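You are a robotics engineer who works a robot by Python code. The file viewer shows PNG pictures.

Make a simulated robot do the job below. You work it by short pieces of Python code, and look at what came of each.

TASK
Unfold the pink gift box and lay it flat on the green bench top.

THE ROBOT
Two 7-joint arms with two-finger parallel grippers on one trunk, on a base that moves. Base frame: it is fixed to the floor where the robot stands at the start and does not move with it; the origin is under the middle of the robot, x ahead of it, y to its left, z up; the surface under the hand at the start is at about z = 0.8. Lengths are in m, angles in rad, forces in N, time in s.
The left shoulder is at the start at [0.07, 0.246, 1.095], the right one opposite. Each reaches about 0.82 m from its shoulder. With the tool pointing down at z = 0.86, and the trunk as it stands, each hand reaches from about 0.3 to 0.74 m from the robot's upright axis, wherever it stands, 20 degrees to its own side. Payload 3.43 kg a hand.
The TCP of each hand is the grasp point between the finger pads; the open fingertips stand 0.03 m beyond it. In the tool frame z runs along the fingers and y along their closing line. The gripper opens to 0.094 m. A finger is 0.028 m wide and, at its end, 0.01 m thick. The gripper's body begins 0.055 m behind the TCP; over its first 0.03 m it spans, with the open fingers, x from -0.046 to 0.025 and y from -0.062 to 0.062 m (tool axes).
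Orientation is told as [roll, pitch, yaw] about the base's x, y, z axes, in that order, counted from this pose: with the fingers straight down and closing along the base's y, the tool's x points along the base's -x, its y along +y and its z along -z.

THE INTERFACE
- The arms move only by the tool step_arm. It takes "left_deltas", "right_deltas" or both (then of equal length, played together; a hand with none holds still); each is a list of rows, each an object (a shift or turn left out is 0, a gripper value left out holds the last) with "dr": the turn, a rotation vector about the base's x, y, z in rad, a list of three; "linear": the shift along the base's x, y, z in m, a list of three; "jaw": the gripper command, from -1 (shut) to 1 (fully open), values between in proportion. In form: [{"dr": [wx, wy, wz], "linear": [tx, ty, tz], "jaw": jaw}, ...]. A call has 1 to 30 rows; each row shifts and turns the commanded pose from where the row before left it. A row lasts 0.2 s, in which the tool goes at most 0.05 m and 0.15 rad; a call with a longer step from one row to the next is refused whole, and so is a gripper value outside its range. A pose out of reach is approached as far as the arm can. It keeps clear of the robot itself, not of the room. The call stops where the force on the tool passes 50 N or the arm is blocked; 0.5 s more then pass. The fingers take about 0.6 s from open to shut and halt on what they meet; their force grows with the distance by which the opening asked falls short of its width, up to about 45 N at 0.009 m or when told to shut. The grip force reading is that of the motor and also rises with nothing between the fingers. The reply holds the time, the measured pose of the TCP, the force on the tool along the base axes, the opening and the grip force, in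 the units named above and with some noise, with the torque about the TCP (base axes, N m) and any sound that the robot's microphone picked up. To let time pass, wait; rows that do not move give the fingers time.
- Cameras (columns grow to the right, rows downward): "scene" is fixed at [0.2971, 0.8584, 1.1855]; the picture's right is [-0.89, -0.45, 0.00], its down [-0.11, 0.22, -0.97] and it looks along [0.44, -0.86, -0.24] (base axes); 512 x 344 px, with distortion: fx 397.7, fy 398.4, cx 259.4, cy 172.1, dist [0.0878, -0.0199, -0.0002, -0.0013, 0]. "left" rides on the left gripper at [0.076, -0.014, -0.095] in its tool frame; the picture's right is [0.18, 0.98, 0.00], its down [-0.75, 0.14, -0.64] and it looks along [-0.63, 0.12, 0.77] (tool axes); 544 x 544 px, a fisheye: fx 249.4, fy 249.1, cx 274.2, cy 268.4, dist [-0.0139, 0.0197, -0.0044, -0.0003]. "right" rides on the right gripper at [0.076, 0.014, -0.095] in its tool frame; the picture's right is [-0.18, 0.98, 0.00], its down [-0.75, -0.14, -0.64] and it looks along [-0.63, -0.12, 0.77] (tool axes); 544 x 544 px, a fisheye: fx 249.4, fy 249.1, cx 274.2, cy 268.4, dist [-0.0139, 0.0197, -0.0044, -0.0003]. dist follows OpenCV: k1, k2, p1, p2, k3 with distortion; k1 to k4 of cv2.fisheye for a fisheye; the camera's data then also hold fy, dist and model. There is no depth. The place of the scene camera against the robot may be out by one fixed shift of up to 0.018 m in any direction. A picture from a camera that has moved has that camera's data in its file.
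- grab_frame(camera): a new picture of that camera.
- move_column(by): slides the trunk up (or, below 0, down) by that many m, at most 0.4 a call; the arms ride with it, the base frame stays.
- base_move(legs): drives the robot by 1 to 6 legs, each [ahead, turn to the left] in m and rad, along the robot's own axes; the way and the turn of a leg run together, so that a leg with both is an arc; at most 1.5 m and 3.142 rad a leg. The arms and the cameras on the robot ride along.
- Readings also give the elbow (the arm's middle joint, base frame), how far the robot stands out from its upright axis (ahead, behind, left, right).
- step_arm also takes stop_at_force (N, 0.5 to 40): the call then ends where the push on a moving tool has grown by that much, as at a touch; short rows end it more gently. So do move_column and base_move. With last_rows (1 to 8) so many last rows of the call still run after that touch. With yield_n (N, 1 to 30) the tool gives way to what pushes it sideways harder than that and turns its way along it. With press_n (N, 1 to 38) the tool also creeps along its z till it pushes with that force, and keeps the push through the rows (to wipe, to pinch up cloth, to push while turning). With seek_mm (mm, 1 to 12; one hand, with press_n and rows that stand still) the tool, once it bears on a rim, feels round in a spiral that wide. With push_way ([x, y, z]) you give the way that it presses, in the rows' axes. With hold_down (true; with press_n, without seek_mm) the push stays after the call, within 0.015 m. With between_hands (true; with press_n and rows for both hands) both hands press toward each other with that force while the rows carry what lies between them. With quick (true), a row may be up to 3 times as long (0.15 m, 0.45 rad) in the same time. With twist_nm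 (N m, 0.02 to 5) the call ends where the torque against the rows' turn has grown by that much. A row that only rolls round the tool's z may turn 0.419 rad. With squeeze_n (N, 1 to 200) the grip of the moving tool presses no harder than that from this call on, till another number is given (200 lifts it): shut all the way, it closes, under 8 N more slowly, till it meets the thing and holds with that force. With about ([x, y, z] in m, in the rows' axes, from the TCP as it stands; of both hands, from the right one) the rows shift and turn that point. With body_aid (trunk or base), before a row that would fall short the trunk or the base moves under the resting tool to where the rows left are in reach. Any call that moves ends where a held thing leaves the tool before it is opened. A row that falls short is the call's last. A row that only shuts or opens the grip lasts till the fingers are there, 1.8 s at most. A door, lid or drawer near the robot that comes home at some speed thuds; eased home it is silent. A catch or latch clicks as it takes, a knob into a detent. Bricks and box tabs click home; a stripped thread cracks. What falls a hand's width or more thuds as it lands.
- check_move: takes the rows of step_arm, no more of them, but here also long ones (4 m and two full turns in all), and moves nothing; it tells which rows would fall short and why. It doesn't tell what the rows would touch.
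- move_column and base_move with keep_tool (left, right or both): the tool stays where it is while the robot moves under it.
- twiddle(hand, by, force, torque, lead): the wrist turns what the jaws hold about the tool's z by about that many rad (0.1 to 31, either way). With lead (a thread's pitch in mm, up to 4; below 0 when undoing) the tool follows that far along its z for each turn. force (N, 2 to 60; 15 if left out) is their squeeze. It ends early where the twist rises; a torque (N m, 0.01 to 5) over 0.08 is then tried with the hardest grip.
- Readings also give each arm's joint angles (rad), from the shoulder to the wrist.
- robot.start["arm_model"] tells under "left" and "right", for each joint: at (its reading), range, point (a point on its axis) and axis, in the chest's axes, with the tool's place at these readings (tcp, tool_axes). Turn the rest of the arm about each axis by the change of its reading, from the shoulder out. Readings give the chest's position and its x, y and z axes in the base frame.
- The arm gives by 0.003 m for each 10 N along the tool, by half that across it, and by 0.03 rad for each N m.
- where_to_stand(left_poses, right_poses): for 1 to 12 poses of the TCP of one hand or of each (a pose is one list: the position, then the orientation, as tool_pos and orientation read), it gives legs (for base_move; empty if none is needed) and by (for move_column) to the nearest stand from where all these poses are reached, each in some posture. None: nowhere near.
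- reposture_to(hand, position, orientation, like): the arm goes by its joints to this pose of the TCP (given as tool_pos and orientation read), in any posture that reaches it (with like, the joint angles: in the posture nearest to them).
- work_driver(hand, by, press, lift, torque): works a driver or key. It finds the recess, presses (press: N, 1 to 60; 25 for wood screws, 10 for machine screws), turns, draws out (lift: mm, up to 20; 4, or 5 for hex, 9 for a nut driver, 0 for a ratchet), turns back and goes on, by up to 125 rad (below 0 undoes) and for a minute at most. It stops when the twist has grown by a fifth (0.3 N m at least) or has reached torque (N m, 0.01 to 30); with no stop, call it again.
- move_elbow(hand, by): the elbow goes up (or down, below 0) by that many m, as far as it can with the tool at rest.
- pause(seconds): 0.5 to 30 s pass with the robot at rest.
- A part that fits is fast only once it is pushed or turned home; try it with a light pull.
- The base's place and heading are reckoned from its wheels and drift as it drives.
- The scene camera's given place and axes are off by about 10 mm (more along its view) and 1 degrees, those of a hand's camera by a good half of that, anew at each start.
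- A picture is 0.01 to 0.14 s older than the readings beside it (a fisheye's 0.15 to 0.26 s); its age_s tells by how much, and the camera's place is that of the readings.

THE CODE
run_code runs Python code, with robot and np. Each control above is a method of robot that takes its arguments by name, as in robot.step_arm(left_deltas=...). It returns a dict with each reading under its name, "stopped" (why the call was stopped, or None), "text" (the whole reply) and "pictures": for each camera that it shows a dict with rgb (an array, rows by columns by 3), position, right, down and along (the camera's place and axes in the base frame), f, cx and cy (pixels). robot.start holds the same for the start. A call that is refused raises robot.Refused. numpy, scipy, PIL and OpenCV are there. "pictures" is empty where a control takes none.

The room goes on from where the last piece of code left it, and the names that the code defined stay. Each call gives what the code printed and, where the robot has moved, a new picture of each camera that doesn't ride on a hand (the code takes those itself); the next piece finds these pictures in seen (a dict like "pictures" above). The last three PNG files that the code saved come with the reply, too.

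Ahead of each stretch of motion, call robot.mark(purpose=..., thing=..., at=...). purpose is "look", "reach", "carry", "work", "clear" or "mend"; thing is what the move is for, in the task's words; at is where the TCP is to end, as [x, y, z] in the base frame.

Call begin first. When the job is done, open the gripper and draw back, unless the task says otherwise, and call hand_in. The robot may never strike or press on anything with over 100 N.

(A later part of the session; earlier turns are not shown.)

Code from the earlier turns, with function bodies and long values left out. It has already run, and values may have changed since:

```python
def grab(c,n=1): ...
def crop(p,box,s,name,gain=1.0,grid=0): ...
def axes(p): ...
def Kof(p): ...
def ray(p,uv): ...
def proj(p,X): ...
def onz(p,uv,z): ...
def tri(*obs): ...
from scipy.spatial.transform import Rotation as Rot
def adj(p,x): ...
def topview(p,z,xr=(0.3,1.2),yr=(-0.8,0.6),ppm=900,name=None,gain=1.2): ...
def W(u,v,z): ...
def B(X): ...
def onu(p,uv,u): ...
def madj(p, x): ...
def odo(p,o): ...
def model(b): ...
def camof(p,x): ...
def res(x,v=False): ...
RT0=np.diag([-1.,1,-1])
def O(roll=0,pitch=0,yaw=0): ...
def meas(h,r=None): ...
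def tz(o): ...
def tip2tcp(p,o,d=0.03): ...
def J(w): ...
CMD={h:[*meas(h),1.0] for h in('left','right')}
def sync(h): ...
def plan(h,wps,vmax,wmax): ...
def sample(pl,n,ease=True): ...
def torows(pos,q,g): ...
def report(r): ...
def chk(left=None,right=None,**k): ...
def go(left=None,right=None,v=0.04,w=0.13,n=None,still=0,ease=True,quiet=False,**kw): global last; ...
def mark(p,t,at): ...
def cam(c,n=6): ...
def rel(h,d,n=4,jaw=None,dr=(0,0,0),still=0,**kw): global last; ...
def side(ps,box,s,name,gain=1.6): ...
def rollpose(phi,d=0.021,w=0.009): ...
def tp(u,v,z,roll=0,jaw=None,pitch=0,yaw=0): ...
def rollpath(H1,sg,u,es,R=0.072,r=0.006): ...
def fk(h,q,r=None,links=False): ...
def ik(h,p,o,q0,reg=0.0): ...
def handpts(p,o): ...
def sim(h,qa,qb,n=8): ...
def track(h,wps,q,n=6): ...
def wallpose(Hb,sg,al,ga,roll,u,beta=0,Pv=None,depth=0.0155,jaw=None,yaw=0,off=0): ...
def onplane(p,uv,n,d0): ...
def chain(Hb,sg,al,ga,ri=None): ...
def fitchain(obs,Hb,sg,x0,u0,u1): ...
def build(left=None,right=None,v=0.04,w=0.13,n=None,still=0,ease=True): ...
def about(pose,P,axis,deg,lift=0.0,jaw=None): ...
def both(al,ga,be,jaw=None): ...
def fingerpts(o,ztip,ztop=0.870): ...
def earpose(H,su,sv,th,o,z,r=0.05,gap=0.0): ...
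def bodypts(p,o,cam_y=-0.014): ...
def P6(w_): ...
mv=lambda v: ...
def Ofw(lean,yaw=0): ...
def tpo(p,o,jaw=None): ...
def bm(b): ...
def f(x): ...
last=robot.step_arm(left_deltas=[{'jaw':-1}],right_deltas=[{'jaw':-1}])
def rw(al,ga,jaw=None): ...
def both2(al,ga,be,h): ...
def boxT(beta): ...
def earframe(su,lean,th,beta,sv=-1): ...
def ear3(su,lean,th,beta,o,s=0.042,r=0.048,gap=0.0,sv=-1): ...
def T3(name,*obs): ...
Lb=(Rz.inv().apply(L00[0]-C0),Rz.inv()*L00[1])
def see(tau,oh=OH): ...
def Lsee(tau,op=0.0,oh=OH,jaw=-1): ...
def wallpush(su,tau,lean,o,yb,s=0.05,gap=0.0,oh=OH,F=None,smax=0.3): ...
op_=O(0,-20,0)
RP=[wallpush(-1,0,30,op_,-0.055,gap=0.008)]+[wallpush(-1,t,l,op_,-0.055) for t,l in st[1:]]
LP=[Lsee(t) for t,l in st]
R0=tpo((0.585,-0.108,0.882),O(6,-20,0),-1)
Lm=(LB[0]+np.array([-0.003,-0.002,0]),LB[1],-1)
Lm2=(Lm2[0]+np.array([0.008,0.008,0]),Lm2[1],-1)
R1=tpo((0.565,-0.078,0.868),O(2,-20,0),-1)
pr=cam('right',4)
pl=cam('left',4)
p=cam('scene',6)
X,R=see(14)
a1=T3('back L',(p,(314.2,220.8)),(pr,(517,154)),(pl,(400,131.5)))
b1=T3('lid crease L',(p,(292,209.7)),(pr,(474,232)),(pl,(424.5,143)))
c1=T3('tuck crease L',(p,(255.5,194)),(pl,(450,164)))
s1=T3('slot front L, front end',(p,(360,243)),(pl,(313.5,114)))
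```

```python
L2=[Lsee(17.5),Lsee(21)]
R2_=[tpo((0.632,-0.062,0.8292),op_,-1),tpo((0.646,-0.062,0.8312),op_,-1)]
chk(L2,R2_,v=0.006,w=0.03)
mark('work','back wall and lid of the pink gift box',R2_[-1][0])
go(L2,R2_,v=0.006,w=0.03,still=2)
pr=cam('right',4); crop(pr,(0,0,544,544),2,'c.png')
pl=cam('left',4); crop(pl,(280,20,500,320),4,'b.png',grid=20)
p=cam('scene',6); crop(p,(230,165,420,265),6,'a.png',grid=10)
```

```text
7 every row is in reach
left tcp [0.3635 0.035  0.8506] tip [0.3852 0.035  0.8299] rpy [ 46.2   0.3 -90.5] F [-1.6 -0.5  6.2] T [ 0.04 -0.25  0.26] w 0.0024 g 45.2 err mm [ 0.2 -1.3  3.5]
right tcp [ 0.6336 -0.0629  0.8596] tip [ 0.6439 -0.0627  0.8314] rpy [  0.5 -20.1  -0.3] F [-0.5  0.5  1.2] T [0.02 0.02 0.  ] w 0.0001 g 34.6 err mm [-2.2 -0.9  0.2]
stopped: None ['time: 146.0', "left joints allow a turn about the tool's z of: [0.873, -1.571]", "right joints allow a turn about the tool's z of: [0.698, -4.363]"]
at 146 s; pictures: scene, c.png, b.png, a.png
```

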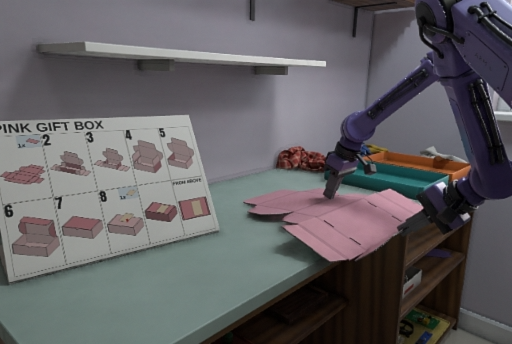

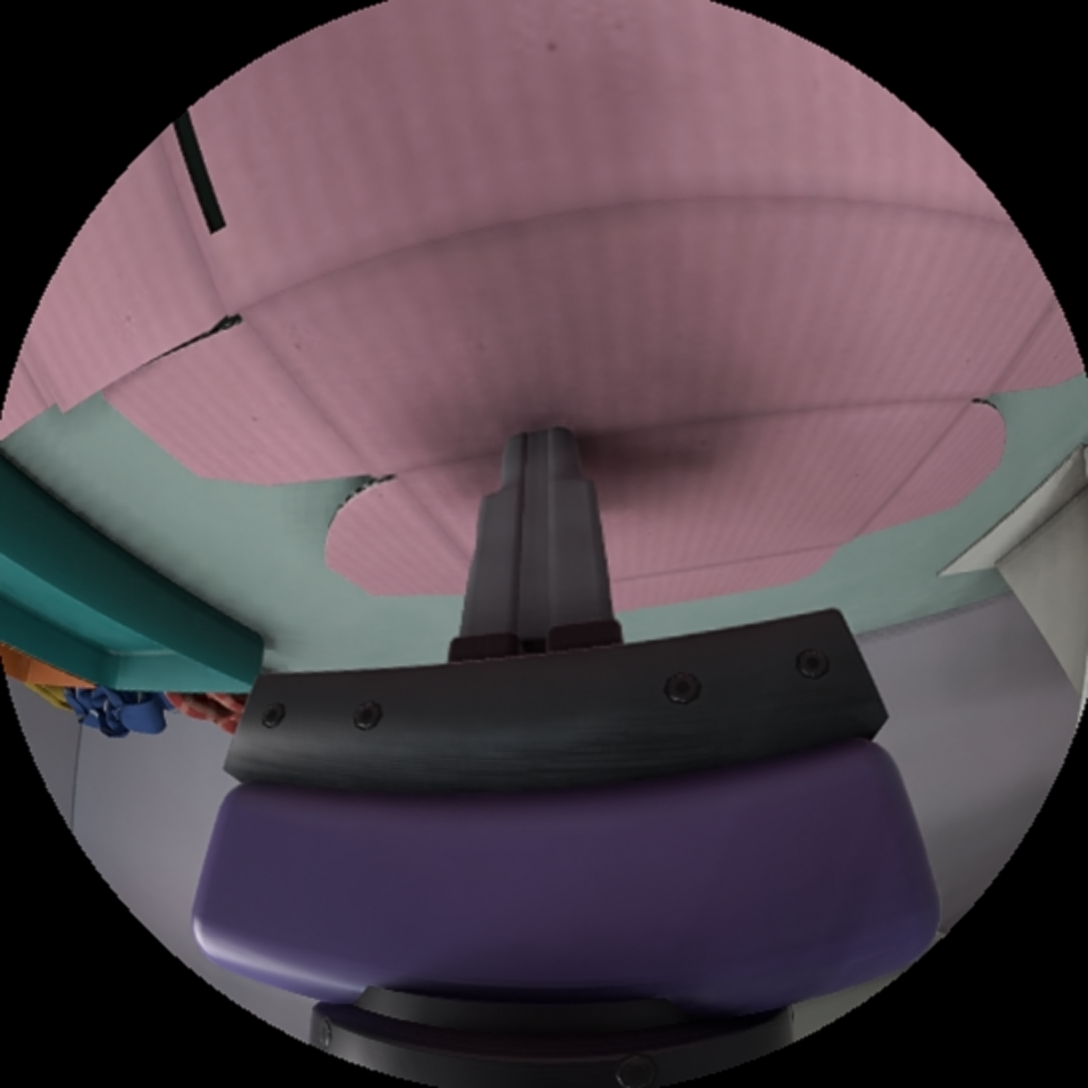

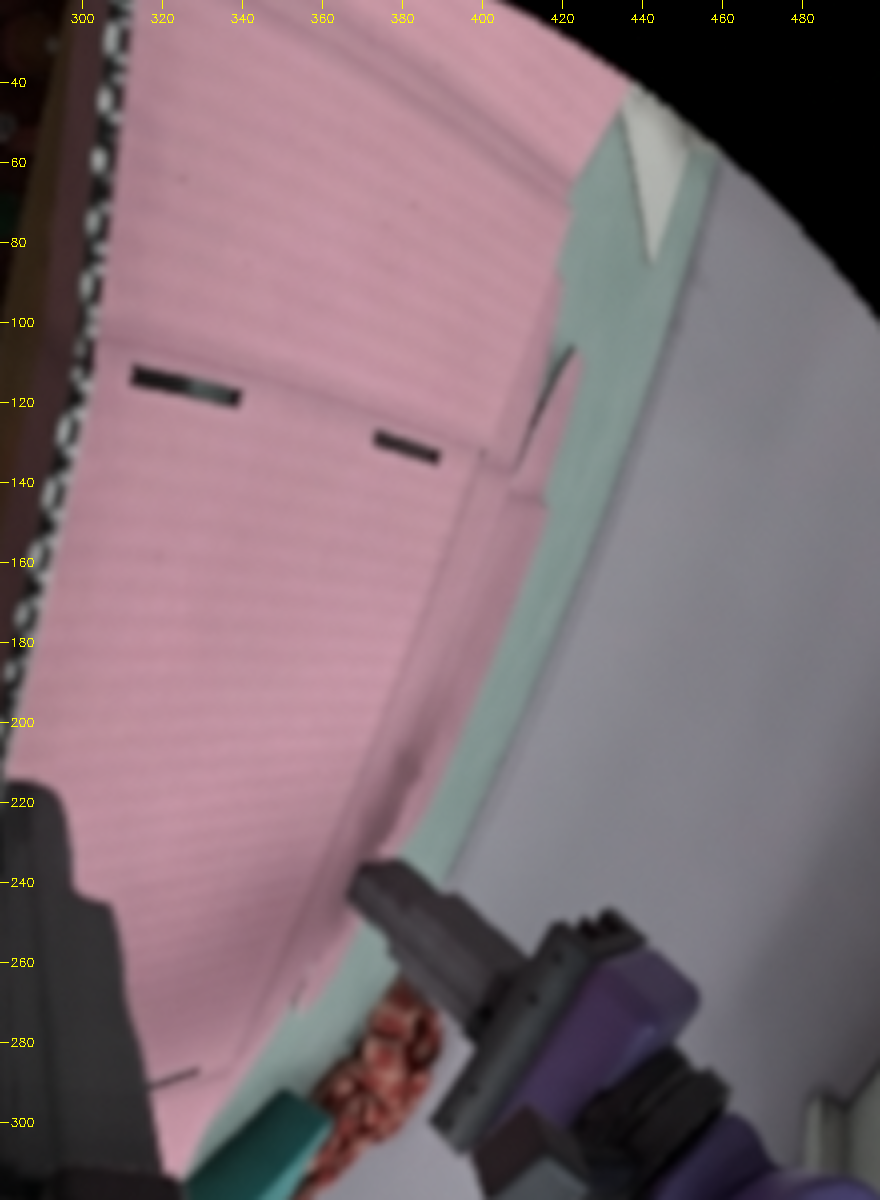

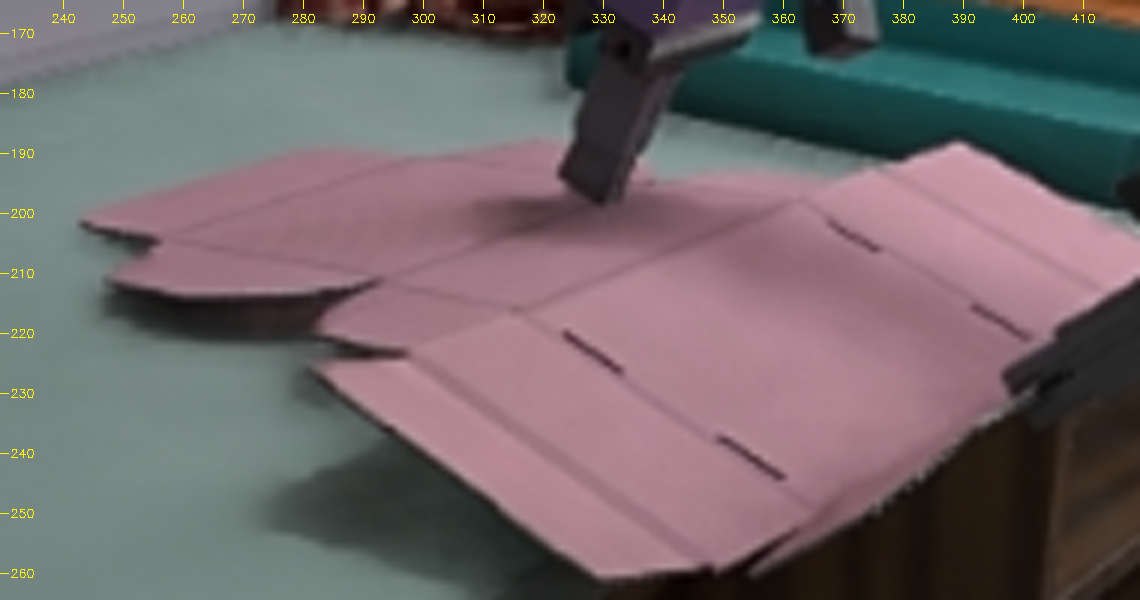

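```python
a1=T3('back L',(p,(315.7,216.3)),(pl,(400,132)))
a2=T3('back R',(p,(362.5,198)),(pr,(118,159.5)))
b1=T3('lid crease L',(p,(293,211.3)),(pr,(487,200.5)))
c1=T3('tuck crease L',(p,(256,204.6)),(pr,(420,272)))
s1=T3('slot front L, front end',(p,(360,244)),(pl,(313,113)))
print('floor',np.degrees(np.arctan2(a1[2]-s1[2],a1[0]-s1[0])),'wall',np.degrees(np.arctan2(b1[2]-a1[2],b1[0]-a1[0])),'lid',np.degrees(np.arctan2(c1[2]-b1[2],c1[0]-b1[0])))
print(last['text'])
```

```text
back L [0.5687 0.1071 0.8292] [array([0. , 0.1]), array([0.2, 0.1])]
back R [ 0.5702 -0.1266  0.826 ] [array([-1.1, -0.2]), array([-4.8, -3.4])]
lid crease L [0.6458 0.1002 0.8237] [array([-0.4, -0.9]), array([-0.7, -3.3])]
tuck crease L [0.7849 0.0916 0.8075] [array([-0.2, -0.9]), array([-0.3, -2.3])]
slot front L, front end [0.4484 0.1027 0.7942] [array([-0.2, -0.6]), array([-1.7, -0.6])]
floor 16.248784658283633 wall -4.094825338252414 lid -6.646126574881082
time: 146.0
left_tool_pos: [0.3595, -0.0642, 0.8506]
left_orientation: [0.807, 0.006, -1.853]
left_ft_force: [-1.7, 0.0, 6.2]
left_mean force: [-1.79, 1.06, 6.5]
left_ft_torque: [-0.03, -0.25, 0.26]
left_width: 0.0024
left_grasp_force: 45.2
left_joint angles: [2.342, -0.202, 0.874, 2.365, -1.759, -1.335, 1.499]
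left_elbow: [0.3316, 0.0988, 1.277]
right_tool_pos: [0.5932, -0.2313, 0.8596]
right_orientation: [0.008, -0.351, -0.278]
right_ft_force: [-0.3, 0.6, 1.2]
right_mean force: [-0.7, 0.29, 1.37]
right_ft_torque: [0.02, 0.01, 0.0]
right_width: 0.0001
right_grasp_force: 34.6
right_joint angles: [2.234, -0.229, 0.222, 1.395, -0.14, -0.581, 0.7]
right_elbow: [0.2662, -0.2348, 1.2461]
left joints allow a turn about the tool's z of: [0.873, -1.571]
right joints allow a turn about the tool's z of: [0.698, -4.363]
trunk travel left (down, up): [-0.675, 0.165]
robot x, y, heading: [0.0158, 0.0106, -0.268]
stands out: [0.646, 0.272, 0.311, 0.312]
chest position: [0.0135, 0.0136, 1.0954]
chest axes: [[0.9651, -0.2619, 0.001], [0.2619, 0.9651, -0.0001], [-0.0009, 0.0003, 1.0]]
at 146 s; pictures: none, as the robot has not moved
```

```python
PSI=20.0
def boxp(uc,vc,psi):
    R=Rot.from_euler('z',psi,degrees=True);C=np.array([uc,vc,0.8005])
    return (lambda x:C+R.apply(np.array(x,float))),R
ps=np.radians(PSI);VC2=-0.008
vE=VC2+0.073*np.sin(ps)+0.1915*np.cos(ps)
UC2=0.469+0.0117*vE-0.008-0.073*np.cos(ps)+0.1915*np.sin(ps)-0.002   # the box sits 2 mm farther than the model
print('centre',UC2,VC2)
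X2,R2b=boxp(UC2+0.002,VC2,PSI)
for nm,x in(('E',(0.073,0.1915,0)),('R ear root',(-0.076,-0.18,0)),('R tip front',(-0.07,-0.272,0)),('tuck L',(0.36,0.11,0)),('dust L',(0.27,0.182,0)),('press',(0.052,-0.025,0))): print(nm,X2(x))
def Lbox(uc,vc,psi,dz=-0.001,jaw=-1):
    X,R=boxp(uc,vc,psi);return (X(Lb[0])+np.array([0,0,dz]),R*Lb[1],jaw)
def fpts(o,w=0.0,sides=(-1,1)):
    Rt=o.as_matrix()@RT0
    return np.array([Rt@np.array([x,sy*(w/2+t),-s]) for x in(-0.014,0.014) for sy in sides for s in np.arange(0,0.03,0.002) for t in(0,0.010 if s<0.02 else 0.0145)])
def panelpush(H,a,n,s,o,F,jaw,gap=0.0):
    k=F@n;c=F[k<k.min()+0.0007].mean(0)
    T=H+(s-c@a)*a+(0.0015+gap-k.min())*n
    return (tip2tcp(T,o),o,jaw)
yL=Lb[0][1]
def fwp(lean,hl,w=0.05,gap=0.0,s=0.058):
    l=np.radians(lean);o=Ofw(hl,PSI)
    return panelpush(X2((-0.073,yL,0)),R2b.apply([-np.sin(l),0,np.cos(l)]),R2b.apply([np.cos(l),0,np.sin(l)]),s,o,fpts(o,w,(1,)),J(w),gap)
FW=[fwp(36,21,0.026),fwp(52,17,0.04),fwp(70,13),fwp(88,10),fwp(103,8),fwp(116,7)]
def lfp(ang,roll=12,gap=0.0,s=0.056,xb=0.03):
    t=np.radians(ang);o=R2b*Rot.from_euler('x',-roll,degrees=True)*Rot.from_euler('z',-90,degrees=True)
    return panelpush(X2((xb,0.1945,0)),R2b.apply([0,np.cos(t),np.sin(t)]),R2b.apply([0,-np.sin(t),np.cos(t)]),s,o,fpts(o),-1,gap)
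LF=[lfp(16,gap=0.012),lfp(0),lfp(-18),lfp(-35),lfp(-50)]
for w_ in FW+LF: print(w_[0]+0.03*tz(w_[1]))
oP=Rot.from_euler('x',14,degrees=True)*Rot.from_euler('z',70,degrees=True)
PP=X2((0.052,-0.025,0))
LA=[Lsee(11),Lsee(1),Lbox(0.482,-0.006,8),Lbox(UC2,VC2,PSI)]
RA=[tpo((0.635,-0.062,0.845),O(2,-18,8),-1),tpo((0.60,-0.056,0.855),O(6,-12,28),-1),tpo((0.555,-0.035,0.848),O(10,-5,50),-1),tpo((PP[0],PP[1],0.822),oP,-1)]
chk(LA,RA,v=0.025,w=0.12)
hold=[tpo((PP[0],PP[1],0.808),oP,-1)]
print(oP.as_euler('xyz',degrees=True),tz(oP))
rows,sm=build(LA+FW,RA+hold*len(FW),v=0.045,w=0.14,ease=False);print(len(rows['left_deltas' if 'left_deltas' in rows else 'left']))
chk(LA+FW,RA+hold*len(FW),v=0.045,w=0.14,ease=False)
up=[fwp(90,8,0.04,gap=0.025),tpo((0.37,0.12,0.86),Ofw(4,PSI),-1)]
chk(LA+FW+up+LF,RA+hold*(len(FW)+2+len(LF)),v=0.049,w=0.148,ease=False)
```

```text
centre 0.4582032438354105 -0.008
E [0.4633 0.1969 0.8005]
R ear root [ 0.4504 -0.2031  0.8005]
R tip front [ 0.4875 -0.2875  0.8005]
tuck L [0.7609 0.2185 0.8005]
dust L [0.6517 0.2554 0.8005]
press [ 0.5176 -0.0137  0.8005]
[ 0.3361 -0.0105  0.8429]
[ 0.3178 -0.0172  0.8315]
[ 0.3043 -0.0221  0.8161]
[ 0.3003 -0.0235  0.7997]
[ 0.2919 -0.0266  0.784 ]
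[ 0.2957 -0.0253  0.7722]
[0.4094 0.2193 0.8318]
[0.4074 0.2248 0.8049]
[0.3988 0.2484 0.7817]
[0.4012 0.2418 0.7667]
[0.4045 0.2328 0.7557]
13 every row is in reach
[  4.8741 -13.1401  69.4383] [-0.      0.2419 -0.9703]
13
13 every row is in reach
26 every row is in reach
at 146 s; pictures: scene
```

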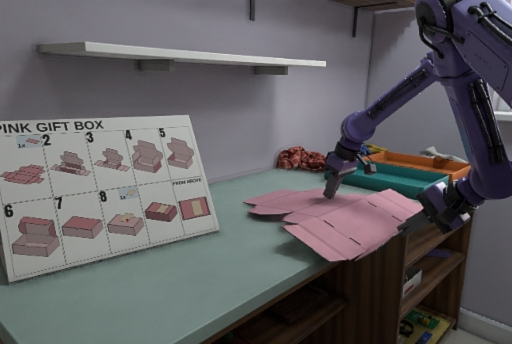

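```python
mark('carry','pink gift box',LA[-1][0])
go(LA,RA,v=0.016,w=0.085,still=1)
pr=cam('right',4); crop(pr,(0,0,544,544),2,'c.png')
pl=cam('left',4); crop(pl,(0,0,544,544),2,'b.png')
p=cam('scene',6); crop(p,(200,150,470,300),4,'a.png',grid=20)
for q in(pr,pl,p): print([np.round(proj(q,W(*X2(x))),0) for x in((0.073,0.116,0.0015),(0.073,-0.116,0.0015),(0.073,0.1915,0.0015),(0.070,-0.2695,0.0015),(-0.070,-0.2695,0.0015))])
```

```text
left tcp [ 0.3419 -0.0072  0.8807] tip [ 0.3536 -0.0027  0.8534] rpy [ 24.6   0.4 -70. ] F [ 0.4  0.1 -0.1] T [-0.14 -0.07  0.02] w 0.0024 g 45.3 err mm [ 0.4  0.7 -0.2]
right tcp [ 0.5159 -0.0208  0.8501] tip [ 0.5158 -0.0135  0.821 ] rpy [  5.  -13.1  69.2] F [-0.7  0.1 -0.4] T [ 0.02 -0.02 -0.02] w 0.0001 g 35.1 err mm [-1.7  0.2 -1. ]
stopped: None ['time: 150.0', "left joints allow a turn about the tool's z of: [4.538, -0.873]", "right joints allow a turn about the tool's z of: [2.967, -3.316]"]
[array([359., 286.]), array([123., 172.]), array([389., 301.]), array([-47., 100.]), array([  42., -102.])]
[array([411., 135.]), array([344., 294.]), array([431.,  72.]), array([313., 350.]), array([243., 373.])]
[array([339., 238.]), array([355., 209.]), array([332., 251.]), array([364., 195.]), array([412., 201.])]
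at 150 s; pictures: scene, c.png, b.png, a.png
```

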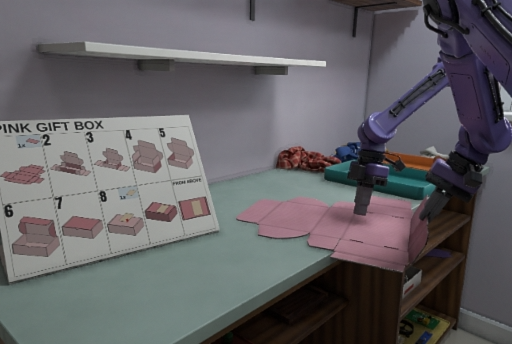

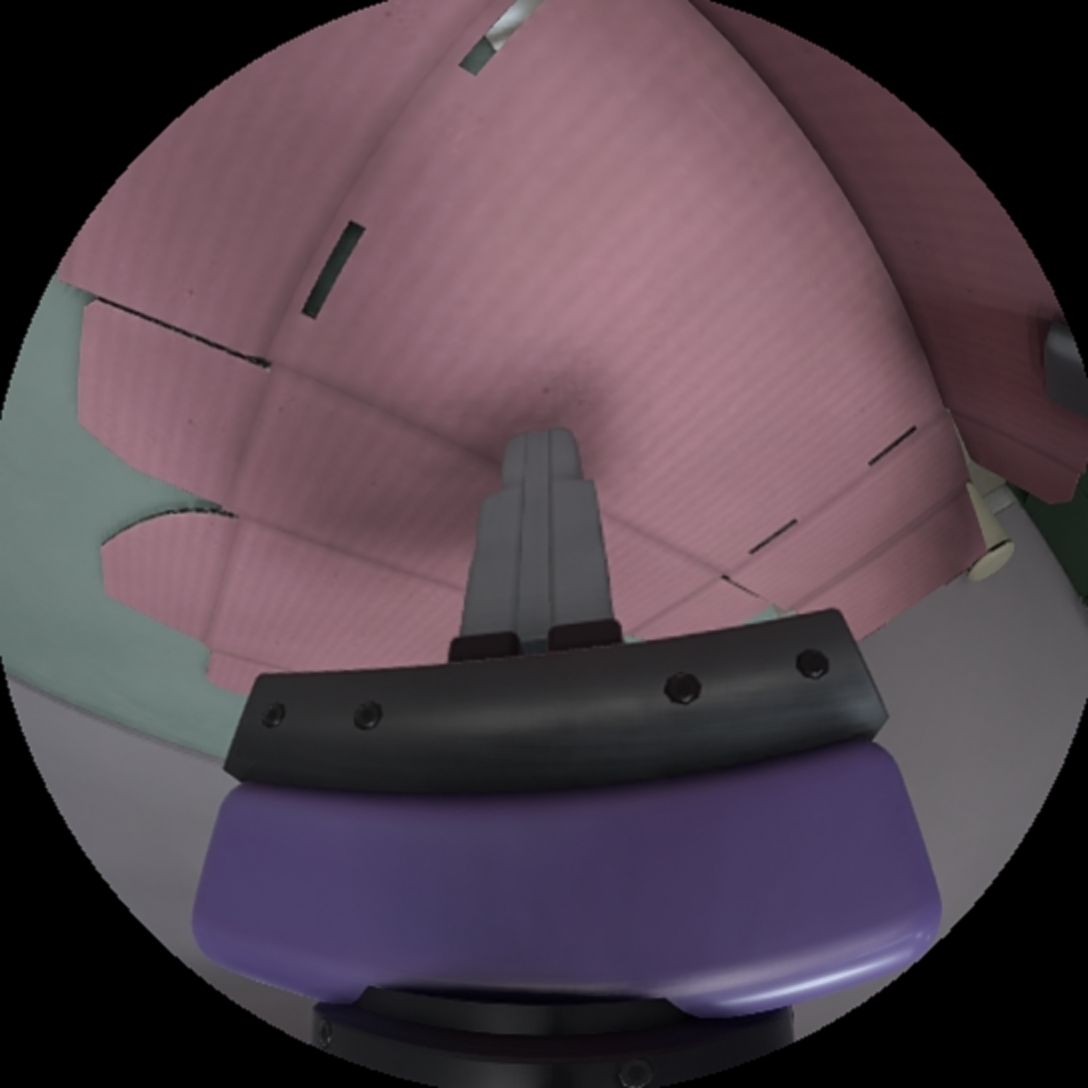

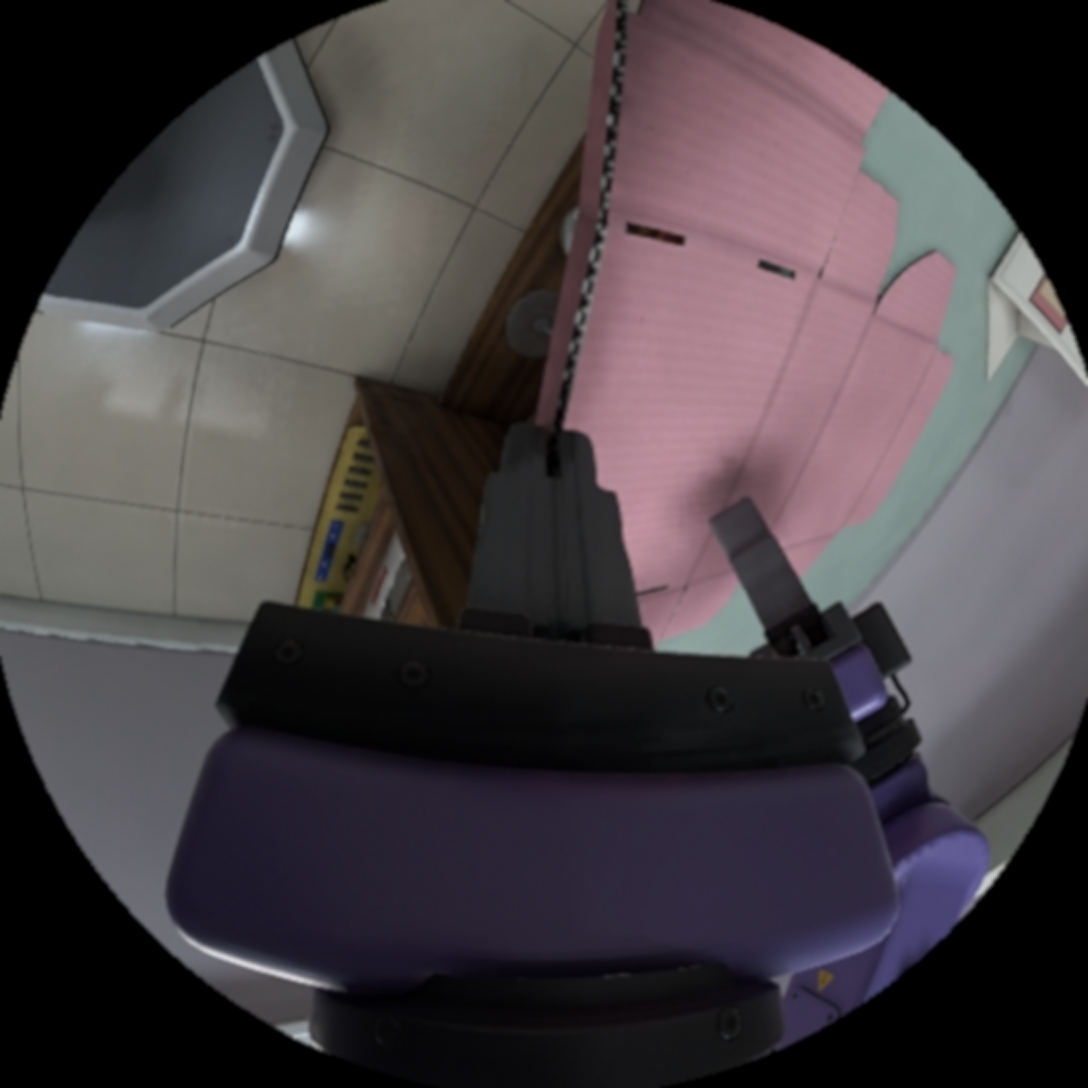

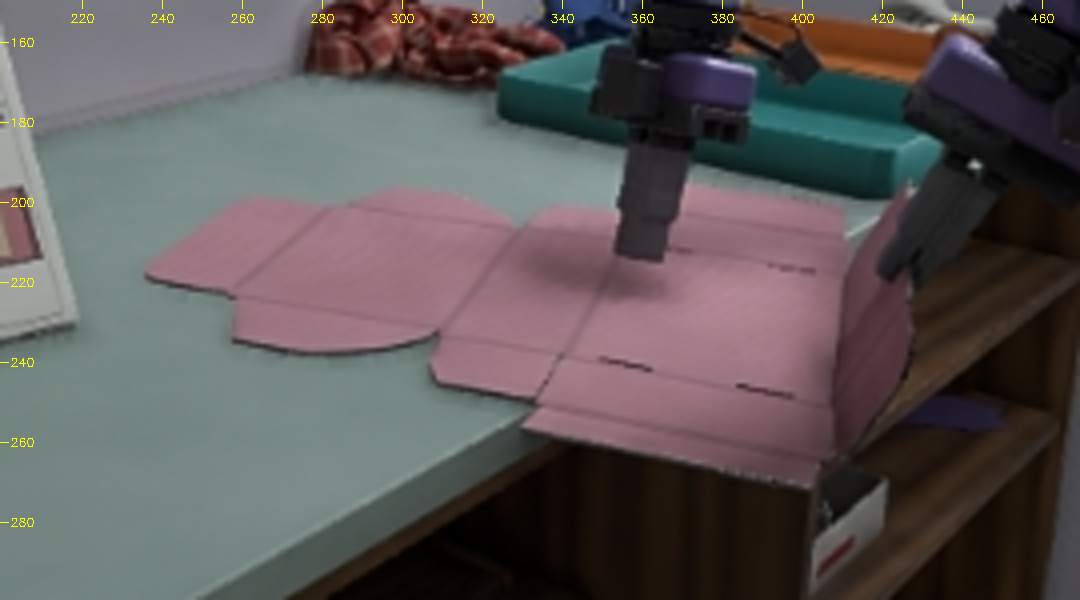

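```python
mark('work','floor of the pink gift box',tip2tcp((PP[0],PP[1],0.806),oP))
go(right=[tpo((PP[0],PP[1],0.8095),oP,-1)],n=2,quiet=True)
last=robot.step_arm(right_deltas=[{}]*2,press_n=10,hold_down=True,push_way=[0,0,-1]); report(last)
print(CMD['right'][0])
p=cam('scene',8); crop(p,(300,220,420,280),9,'a.png',grid=10)
print(proj(p,np.array([W(0.469+0.0117*v,v,0.7987) for v in(0.15,0.2,0.25,0.3)])))
```

```text
left tcp [ 0.3416 -0.0074  0.8809] tip [ 0.3534 -0.003   0.8537] rpy [ 24.8   0.2 -69.9] F [-0.2 -0.2 -0.2] T [-0.19 -0.1   0.04] w 0.0024 g 45.0 err mm [ 0.2  0.4 -0. ]
right tcp [ 0.5154 -0.0198  0.8352] tip [ 0.5154 -0.0125  0.8061] rpy [  5.  -13.2  69. ] F [1.4 0.6 9.1] T [-0.01 -0.03  0.05] w 0.0001 g 34.6 err mm [-2.2  1.2 -3.4]
stopped: None ['time: 151.5', "right joints allow a turn about the tool's z of: [2.967, -3.316]"]
[ 0.5176 -0.021   0.8386]
[[340.4887 244.6895]
 [328.0548 251.3771]
 [314.5706 258.6562]
 [299.8861 266.615 ]]
at 152 s; pictures: scene, a.png
```

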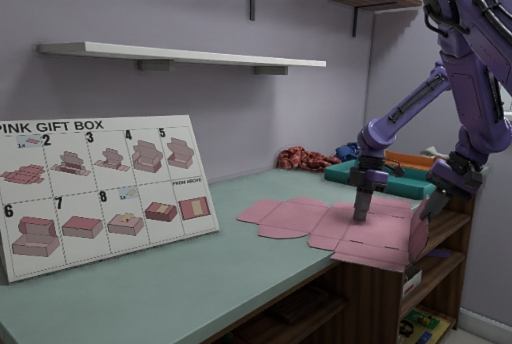

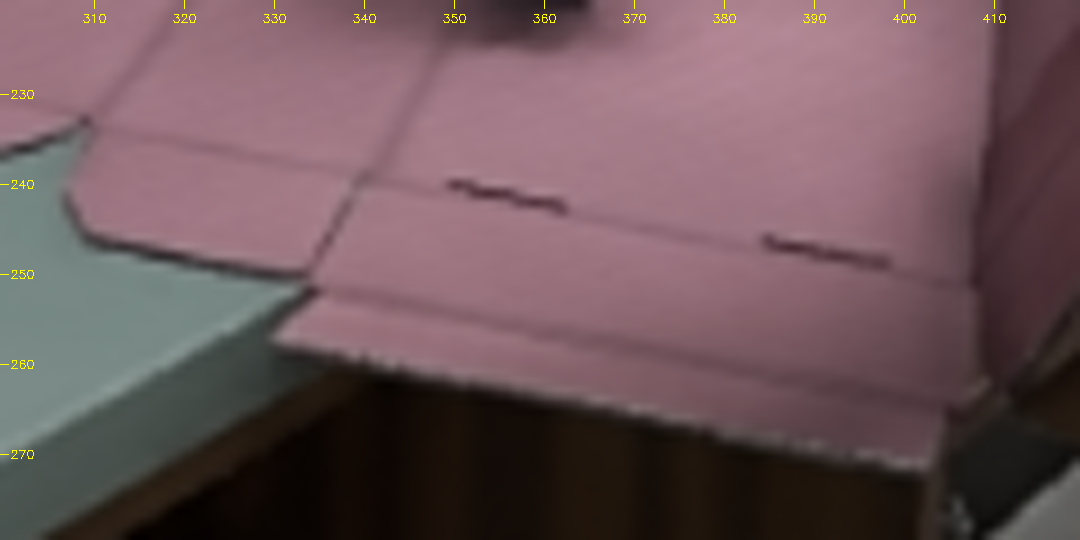

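```python
mark('work','front wall of the pink gift box',FW[-1][0])
go(left=[(CMD['left'][0],CMD['left'][1],J(0.014))],n=2,ease=False,quiet=True)
go(left=FW,v=0.012,w=0.08,still=2)
pl=cam('left',4); crop(pl,(0,0,544,544),2,'b.png')
pr=cam('right',4); crop(pr,(272,0,544,400),3,'c.png',grid=20)
p=cam('scene',8); crop(p,(300,180,500,320),5,'a.png',grid=20)
def fwpts(lean):
    l=np.radians(lean);a=np.array([-np.sin(l),0,np.cos(l)])
    return [X2(np.array([-0.073,y,0.001])+s*a) for y,s in((0.113,0),(0.113,0.075),(-0.113,0.075))]
for ln in(106,116,126):
    print(ln,[np.round(proj(p,W(*x)),0) for x in fwpts(ln)],[np.round(proj(pl,W(*x)),0) for x in fwpts(ln)])
```

```text
left tcp [ 0.2932 -0.0277  0.8016] tip [ 0.297  -0.0262  0.7719] rpy [  7.9   0.3 -70.2] F [ 0.8 -1.7  2.2] T [-0.03 -0.06 -0.07] w 0.0501 g 0.0 err mm [ 1.  -1.2 -0.3]
right tcp [ 0.5154 -0.0198  0.8351] tip [ 0.5155 -0.0125  0.806 ] rpy [  4.8 -13.2  69.3] F [1.3 1.3 8.9] T [-0.05 -0.08  0.03] w 0.0001 g 35.2 err mm [-2.2  1.2 -3.5]
stopped: None ['time: 155.7', "left joints allow a turn about the tool's z of: [4.189, -0.873]"]
106 [array([407., 249.]), array([443., 265.]), array([440., 229.])] [array([463., 162.]), array([333., 110.]), array([262., 365.])]
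116 [array([407., 249.]), array([440., 270.]), array([437., 233.])] [array([463., 162.]), array([333., 110.]), array([265., 354.])]
126 [array([407., 249.]), array([436., 274.]), array([434., 236.])] [array([463., 162.]), array([337., 111.]), array([270., 345.])]
at 156 s; pictures: scene, b.png, c.png, a.png
```

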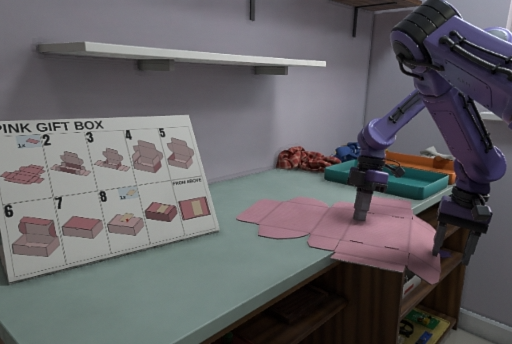

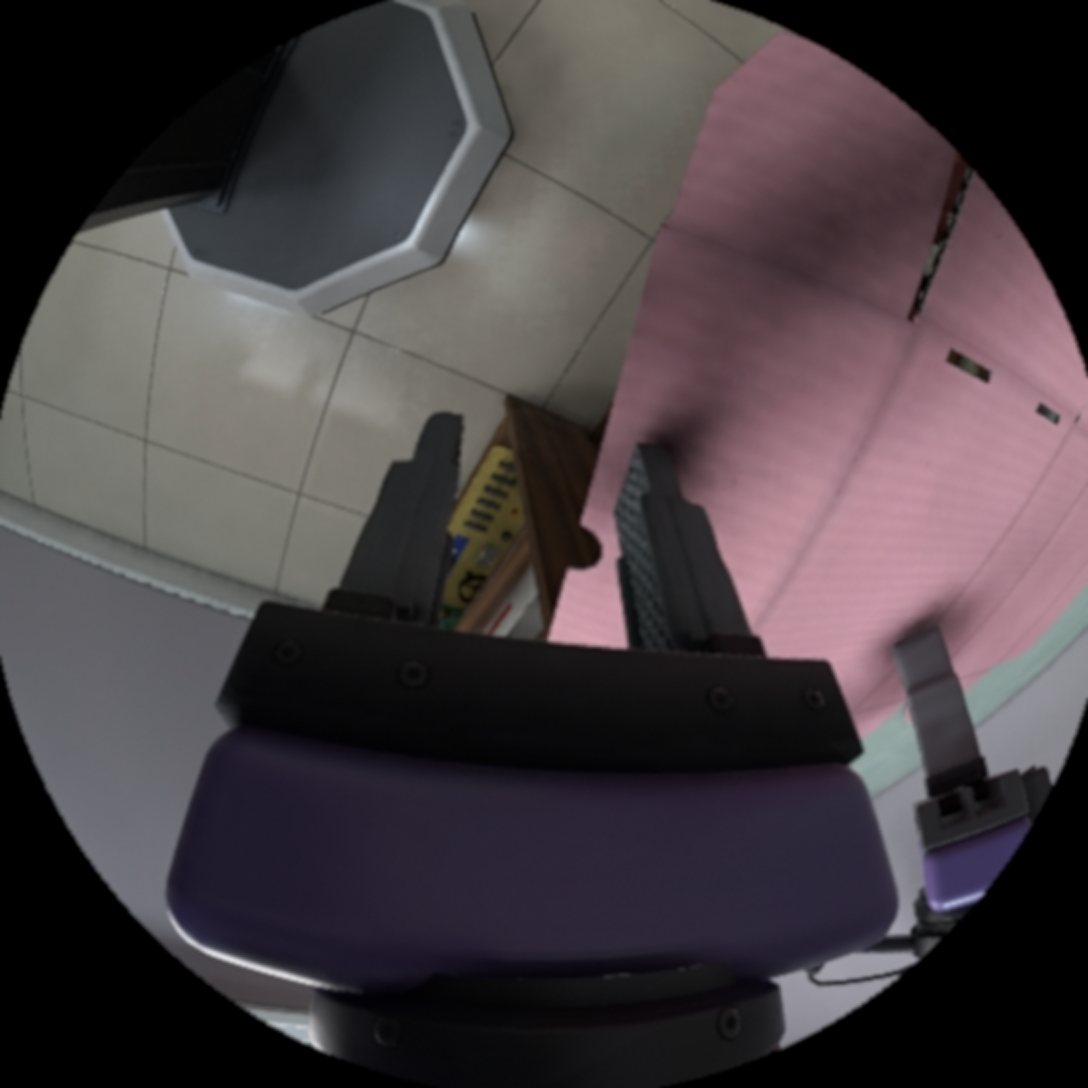

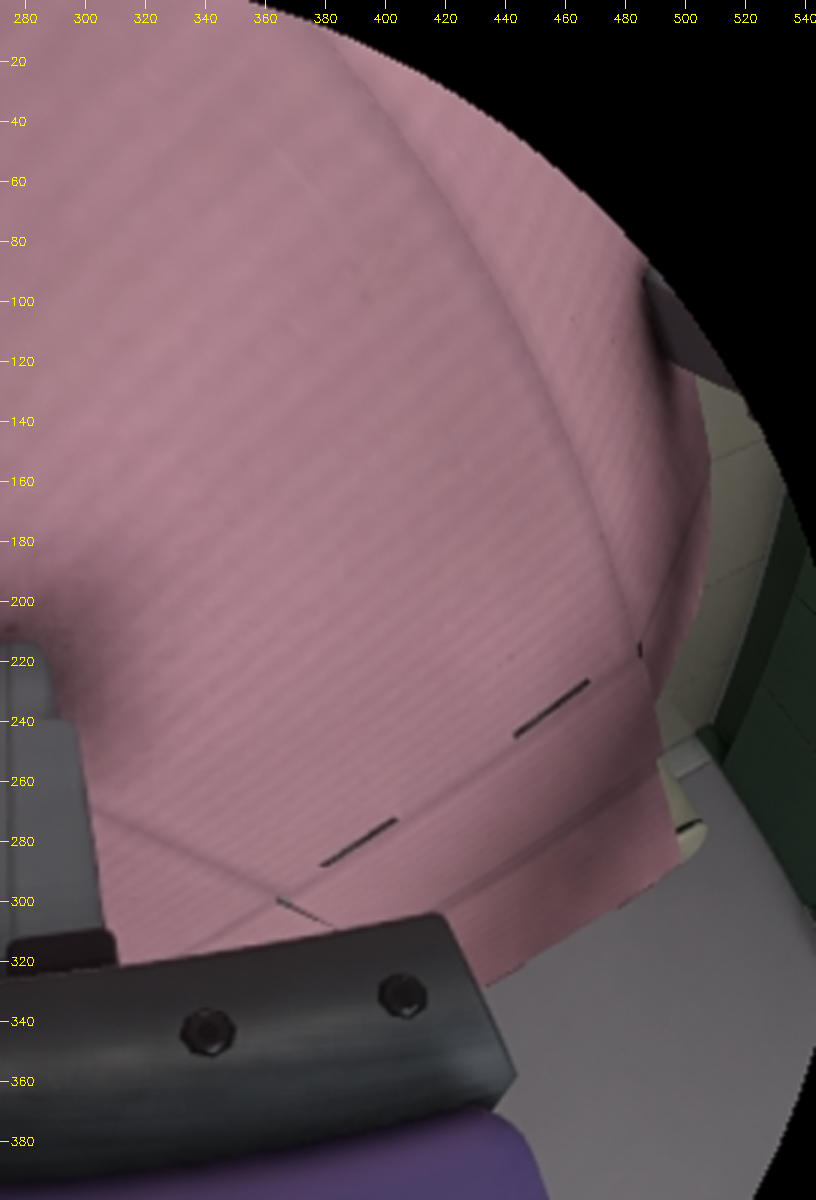

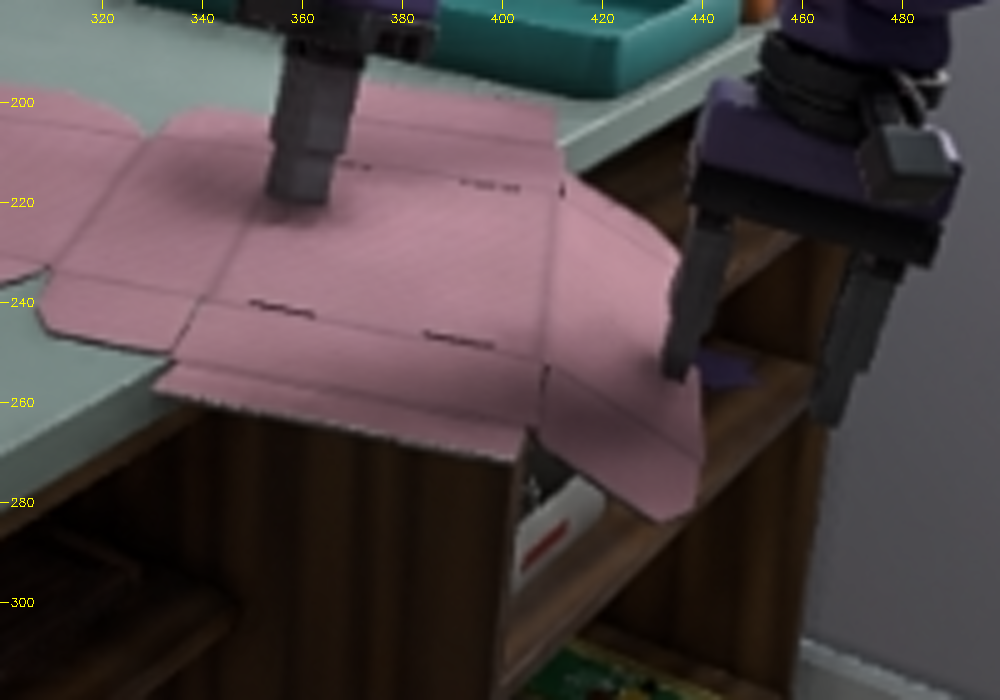

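```python
mark('work','front wall of the pink gift box',fwp(118.5,7)[0])
go(left=[fwp(118.5,7)],n=2,quiet=True)
mark('reach','left inner wall of the pink gift box',LF[0][0])
up=[fwp(100,8,0.05,gap=0.004),tpo((0.305,0.0,0.835),Ofw(7,PSI),J(0.04)),tpo((0.365,0.13,0.85),Ofw(3,PSI),-1),LF[0]]
go(left=up,v=0.035,w=0.12,still=1)
pl=cam('left',4); crop(pl,(0,0,544,544),2,'b.png')
p=cam('scene',8); crop(p,(300,180,500,320),5,'a.png',grid=20)
for ln in(85,90,95):
    print(ln,[np.round(proj(p,W(*x)),0) for x in fwpts(ln)])
print([np.round(proj(pl,W(*X2(x))),0) for x in((0.073,0.116,0.0015),(0.073,0.1915,0.0015),(-0.073,0.1915,0.0015),(0.070,0.1975+0.069,0.02),(-0.070,0.1975+0.069,0.02))])
```

```text
left tcp [0.409  0.2243 0.8631] tip [0.4114 0.2187 0.8337] rpy [  0.6 -11.7 -70.2] F [-0.8  0.7  0.5] T [-0.    0.01 -0.04] w 0.0 g 35.0 err mm [ 1.7 -0.8  1.9]
right tcp [ 0.5154 -0.0198  0.8351] tip [ 0.5155 -0.0126  0.806 ] rpy [  4.7 -13.1  69.2] F [-1.6 -0.7 11.1] T [-0.12  0.04  0.01] w 0.0001 g 35.1 err mm [-2.2  1.2 -3.5]
stopped: None ['time: 159.6', "left joints allow a turn about the tool's z of: [3.142, -4.887]"]
85 [array([407., 249.]), array([446., 253.]), array([442., 219.])]
90 [array([407., 249.]), array([446., 256.]), array([442., 221.])]
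95 [array([407., 249.]), array([445., 259.]), array([442., 224.])]
[array([295., 293.]), array([317., 244.]), array([142., 222.]), array([352., 178.]), array([115., 152.])]
at 160 s; pictures: scene, b.png, a.png
```

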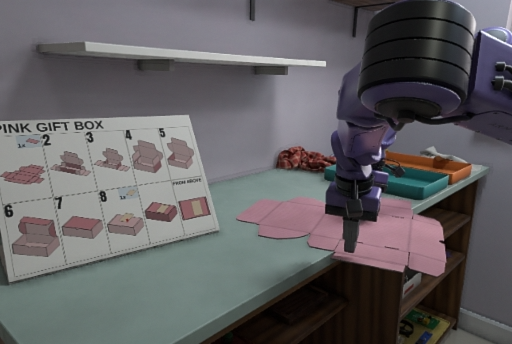

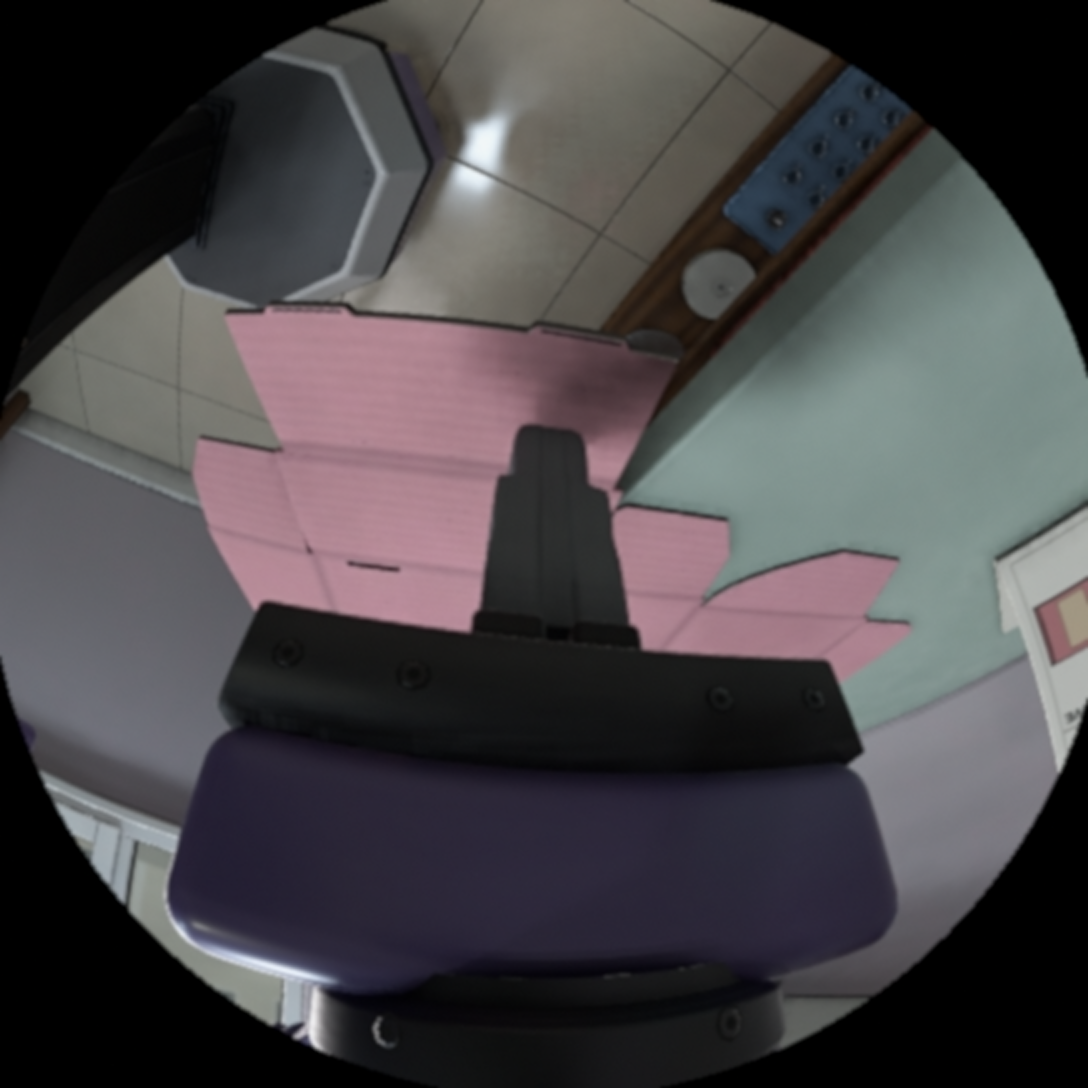

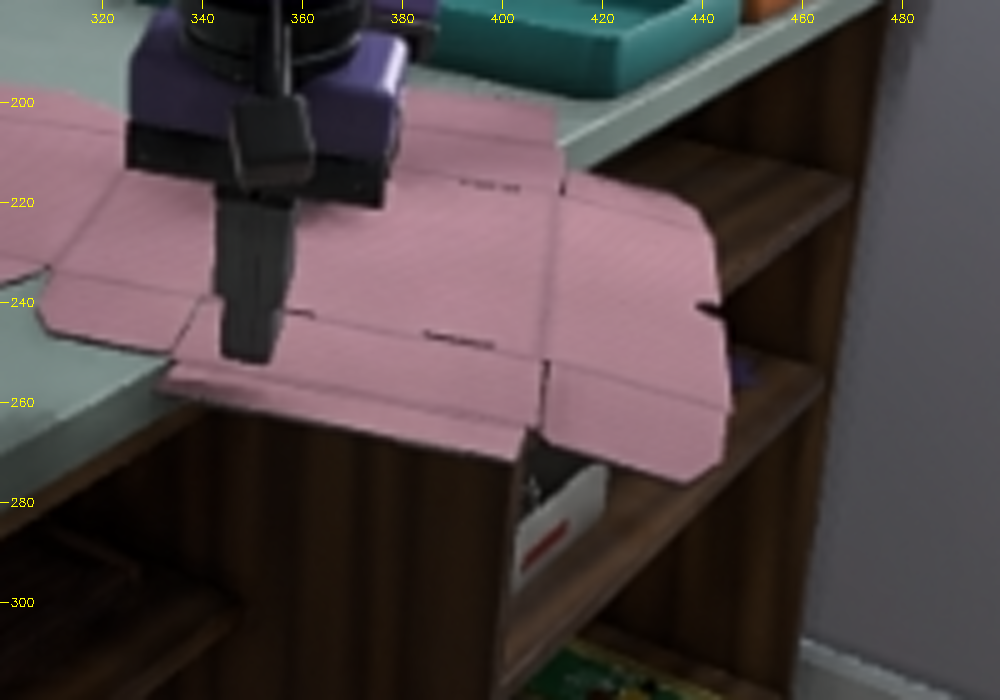

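```python
LF2=[lfp(2),lfp(-16),lfp(-33),lfp(-48)]
for w_ in LF2: print(w_[0]+0.03*tz(w_[1]))
mark('work','left inner wall of the pink gift box',LF2[-1][0])
go(left=LF2,v=0.012,w=0.08,still=2)
pl=cam('left',4); crop(pl,(0,0,544,544),2,'b.png')
p=cam('scene',8); crop(p,(300,200,460,320),6,'a.png',grid=10)
def lfpts(ang):
    t=np.radians(ang);a=np.array([0,np.cos(t),np.sin(t)])
    return [X2(np.array([x,0.1945,0.001])+s*a) for x,s in((0.07,0),(0.07,0.075),(-0.07,0),(-0.07,0.075))]
for an in(-38,-48,-58):
    print(an,[np.round(proj(p,W(*x)),0) for x in lfpts(an)],[np.round(proj(pl,W(*x)),0) for x in lfpts(an)])
```

```text
[0.4074 0.2247 0.8069]
[0.3986 0.2489 0.7836]
[0.4008 0.2428 0.7683]
[0.404  0.2342 0.757 ]
left tcp [0.4027 0.2379 0.7875] tip [0.4051 0.2323 0.7581] rpy [  0.7 -11.7 -70.4] F [-0.3  1.  -1.2] T [0.   0.02 0.02] w 0.0 g 34.7 err mm [ 0.8 -2.1  1.2]
right tcp [ 0.5153 -0.0198  0.8351] tip [ 0.5154 -0.0126  0.806 ] rpy [  4.7 -13.2  69.2] F [-0.5 -1.1 10.9] T [-0.12  0.05  0.  ] w 0.0001 g 35.0 err mm [-2.3  1.2 -3.5]
stopped: None ['time: 162.4', "left joints allow a turn about the tool's z of: [2.967, -5.236]"]
-38 [array([333., 252.]), array([326., 284.]), array([403., 265.]), array([399., 301.])] [array([314., 337.]), array([338., 226.]), array([114., 310.]), array([114., 199.])]
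-48 [array([333., 252.]), array([327., 287.]), array([403., 265.]), array([399., 303.])] [array([314., 337.]), array([331., 226.]), array([114., 310.]), array([123., 201.])]
-58 [array([333., 252.]), array([327., 288.]), array([403., 265.]), array([399., 304.])] [array([314., 337.]), array([325., 229.]), array([114., 310.]), array([131., 206.])]
at 162 s; pictures: scene, b.png, a.png
```

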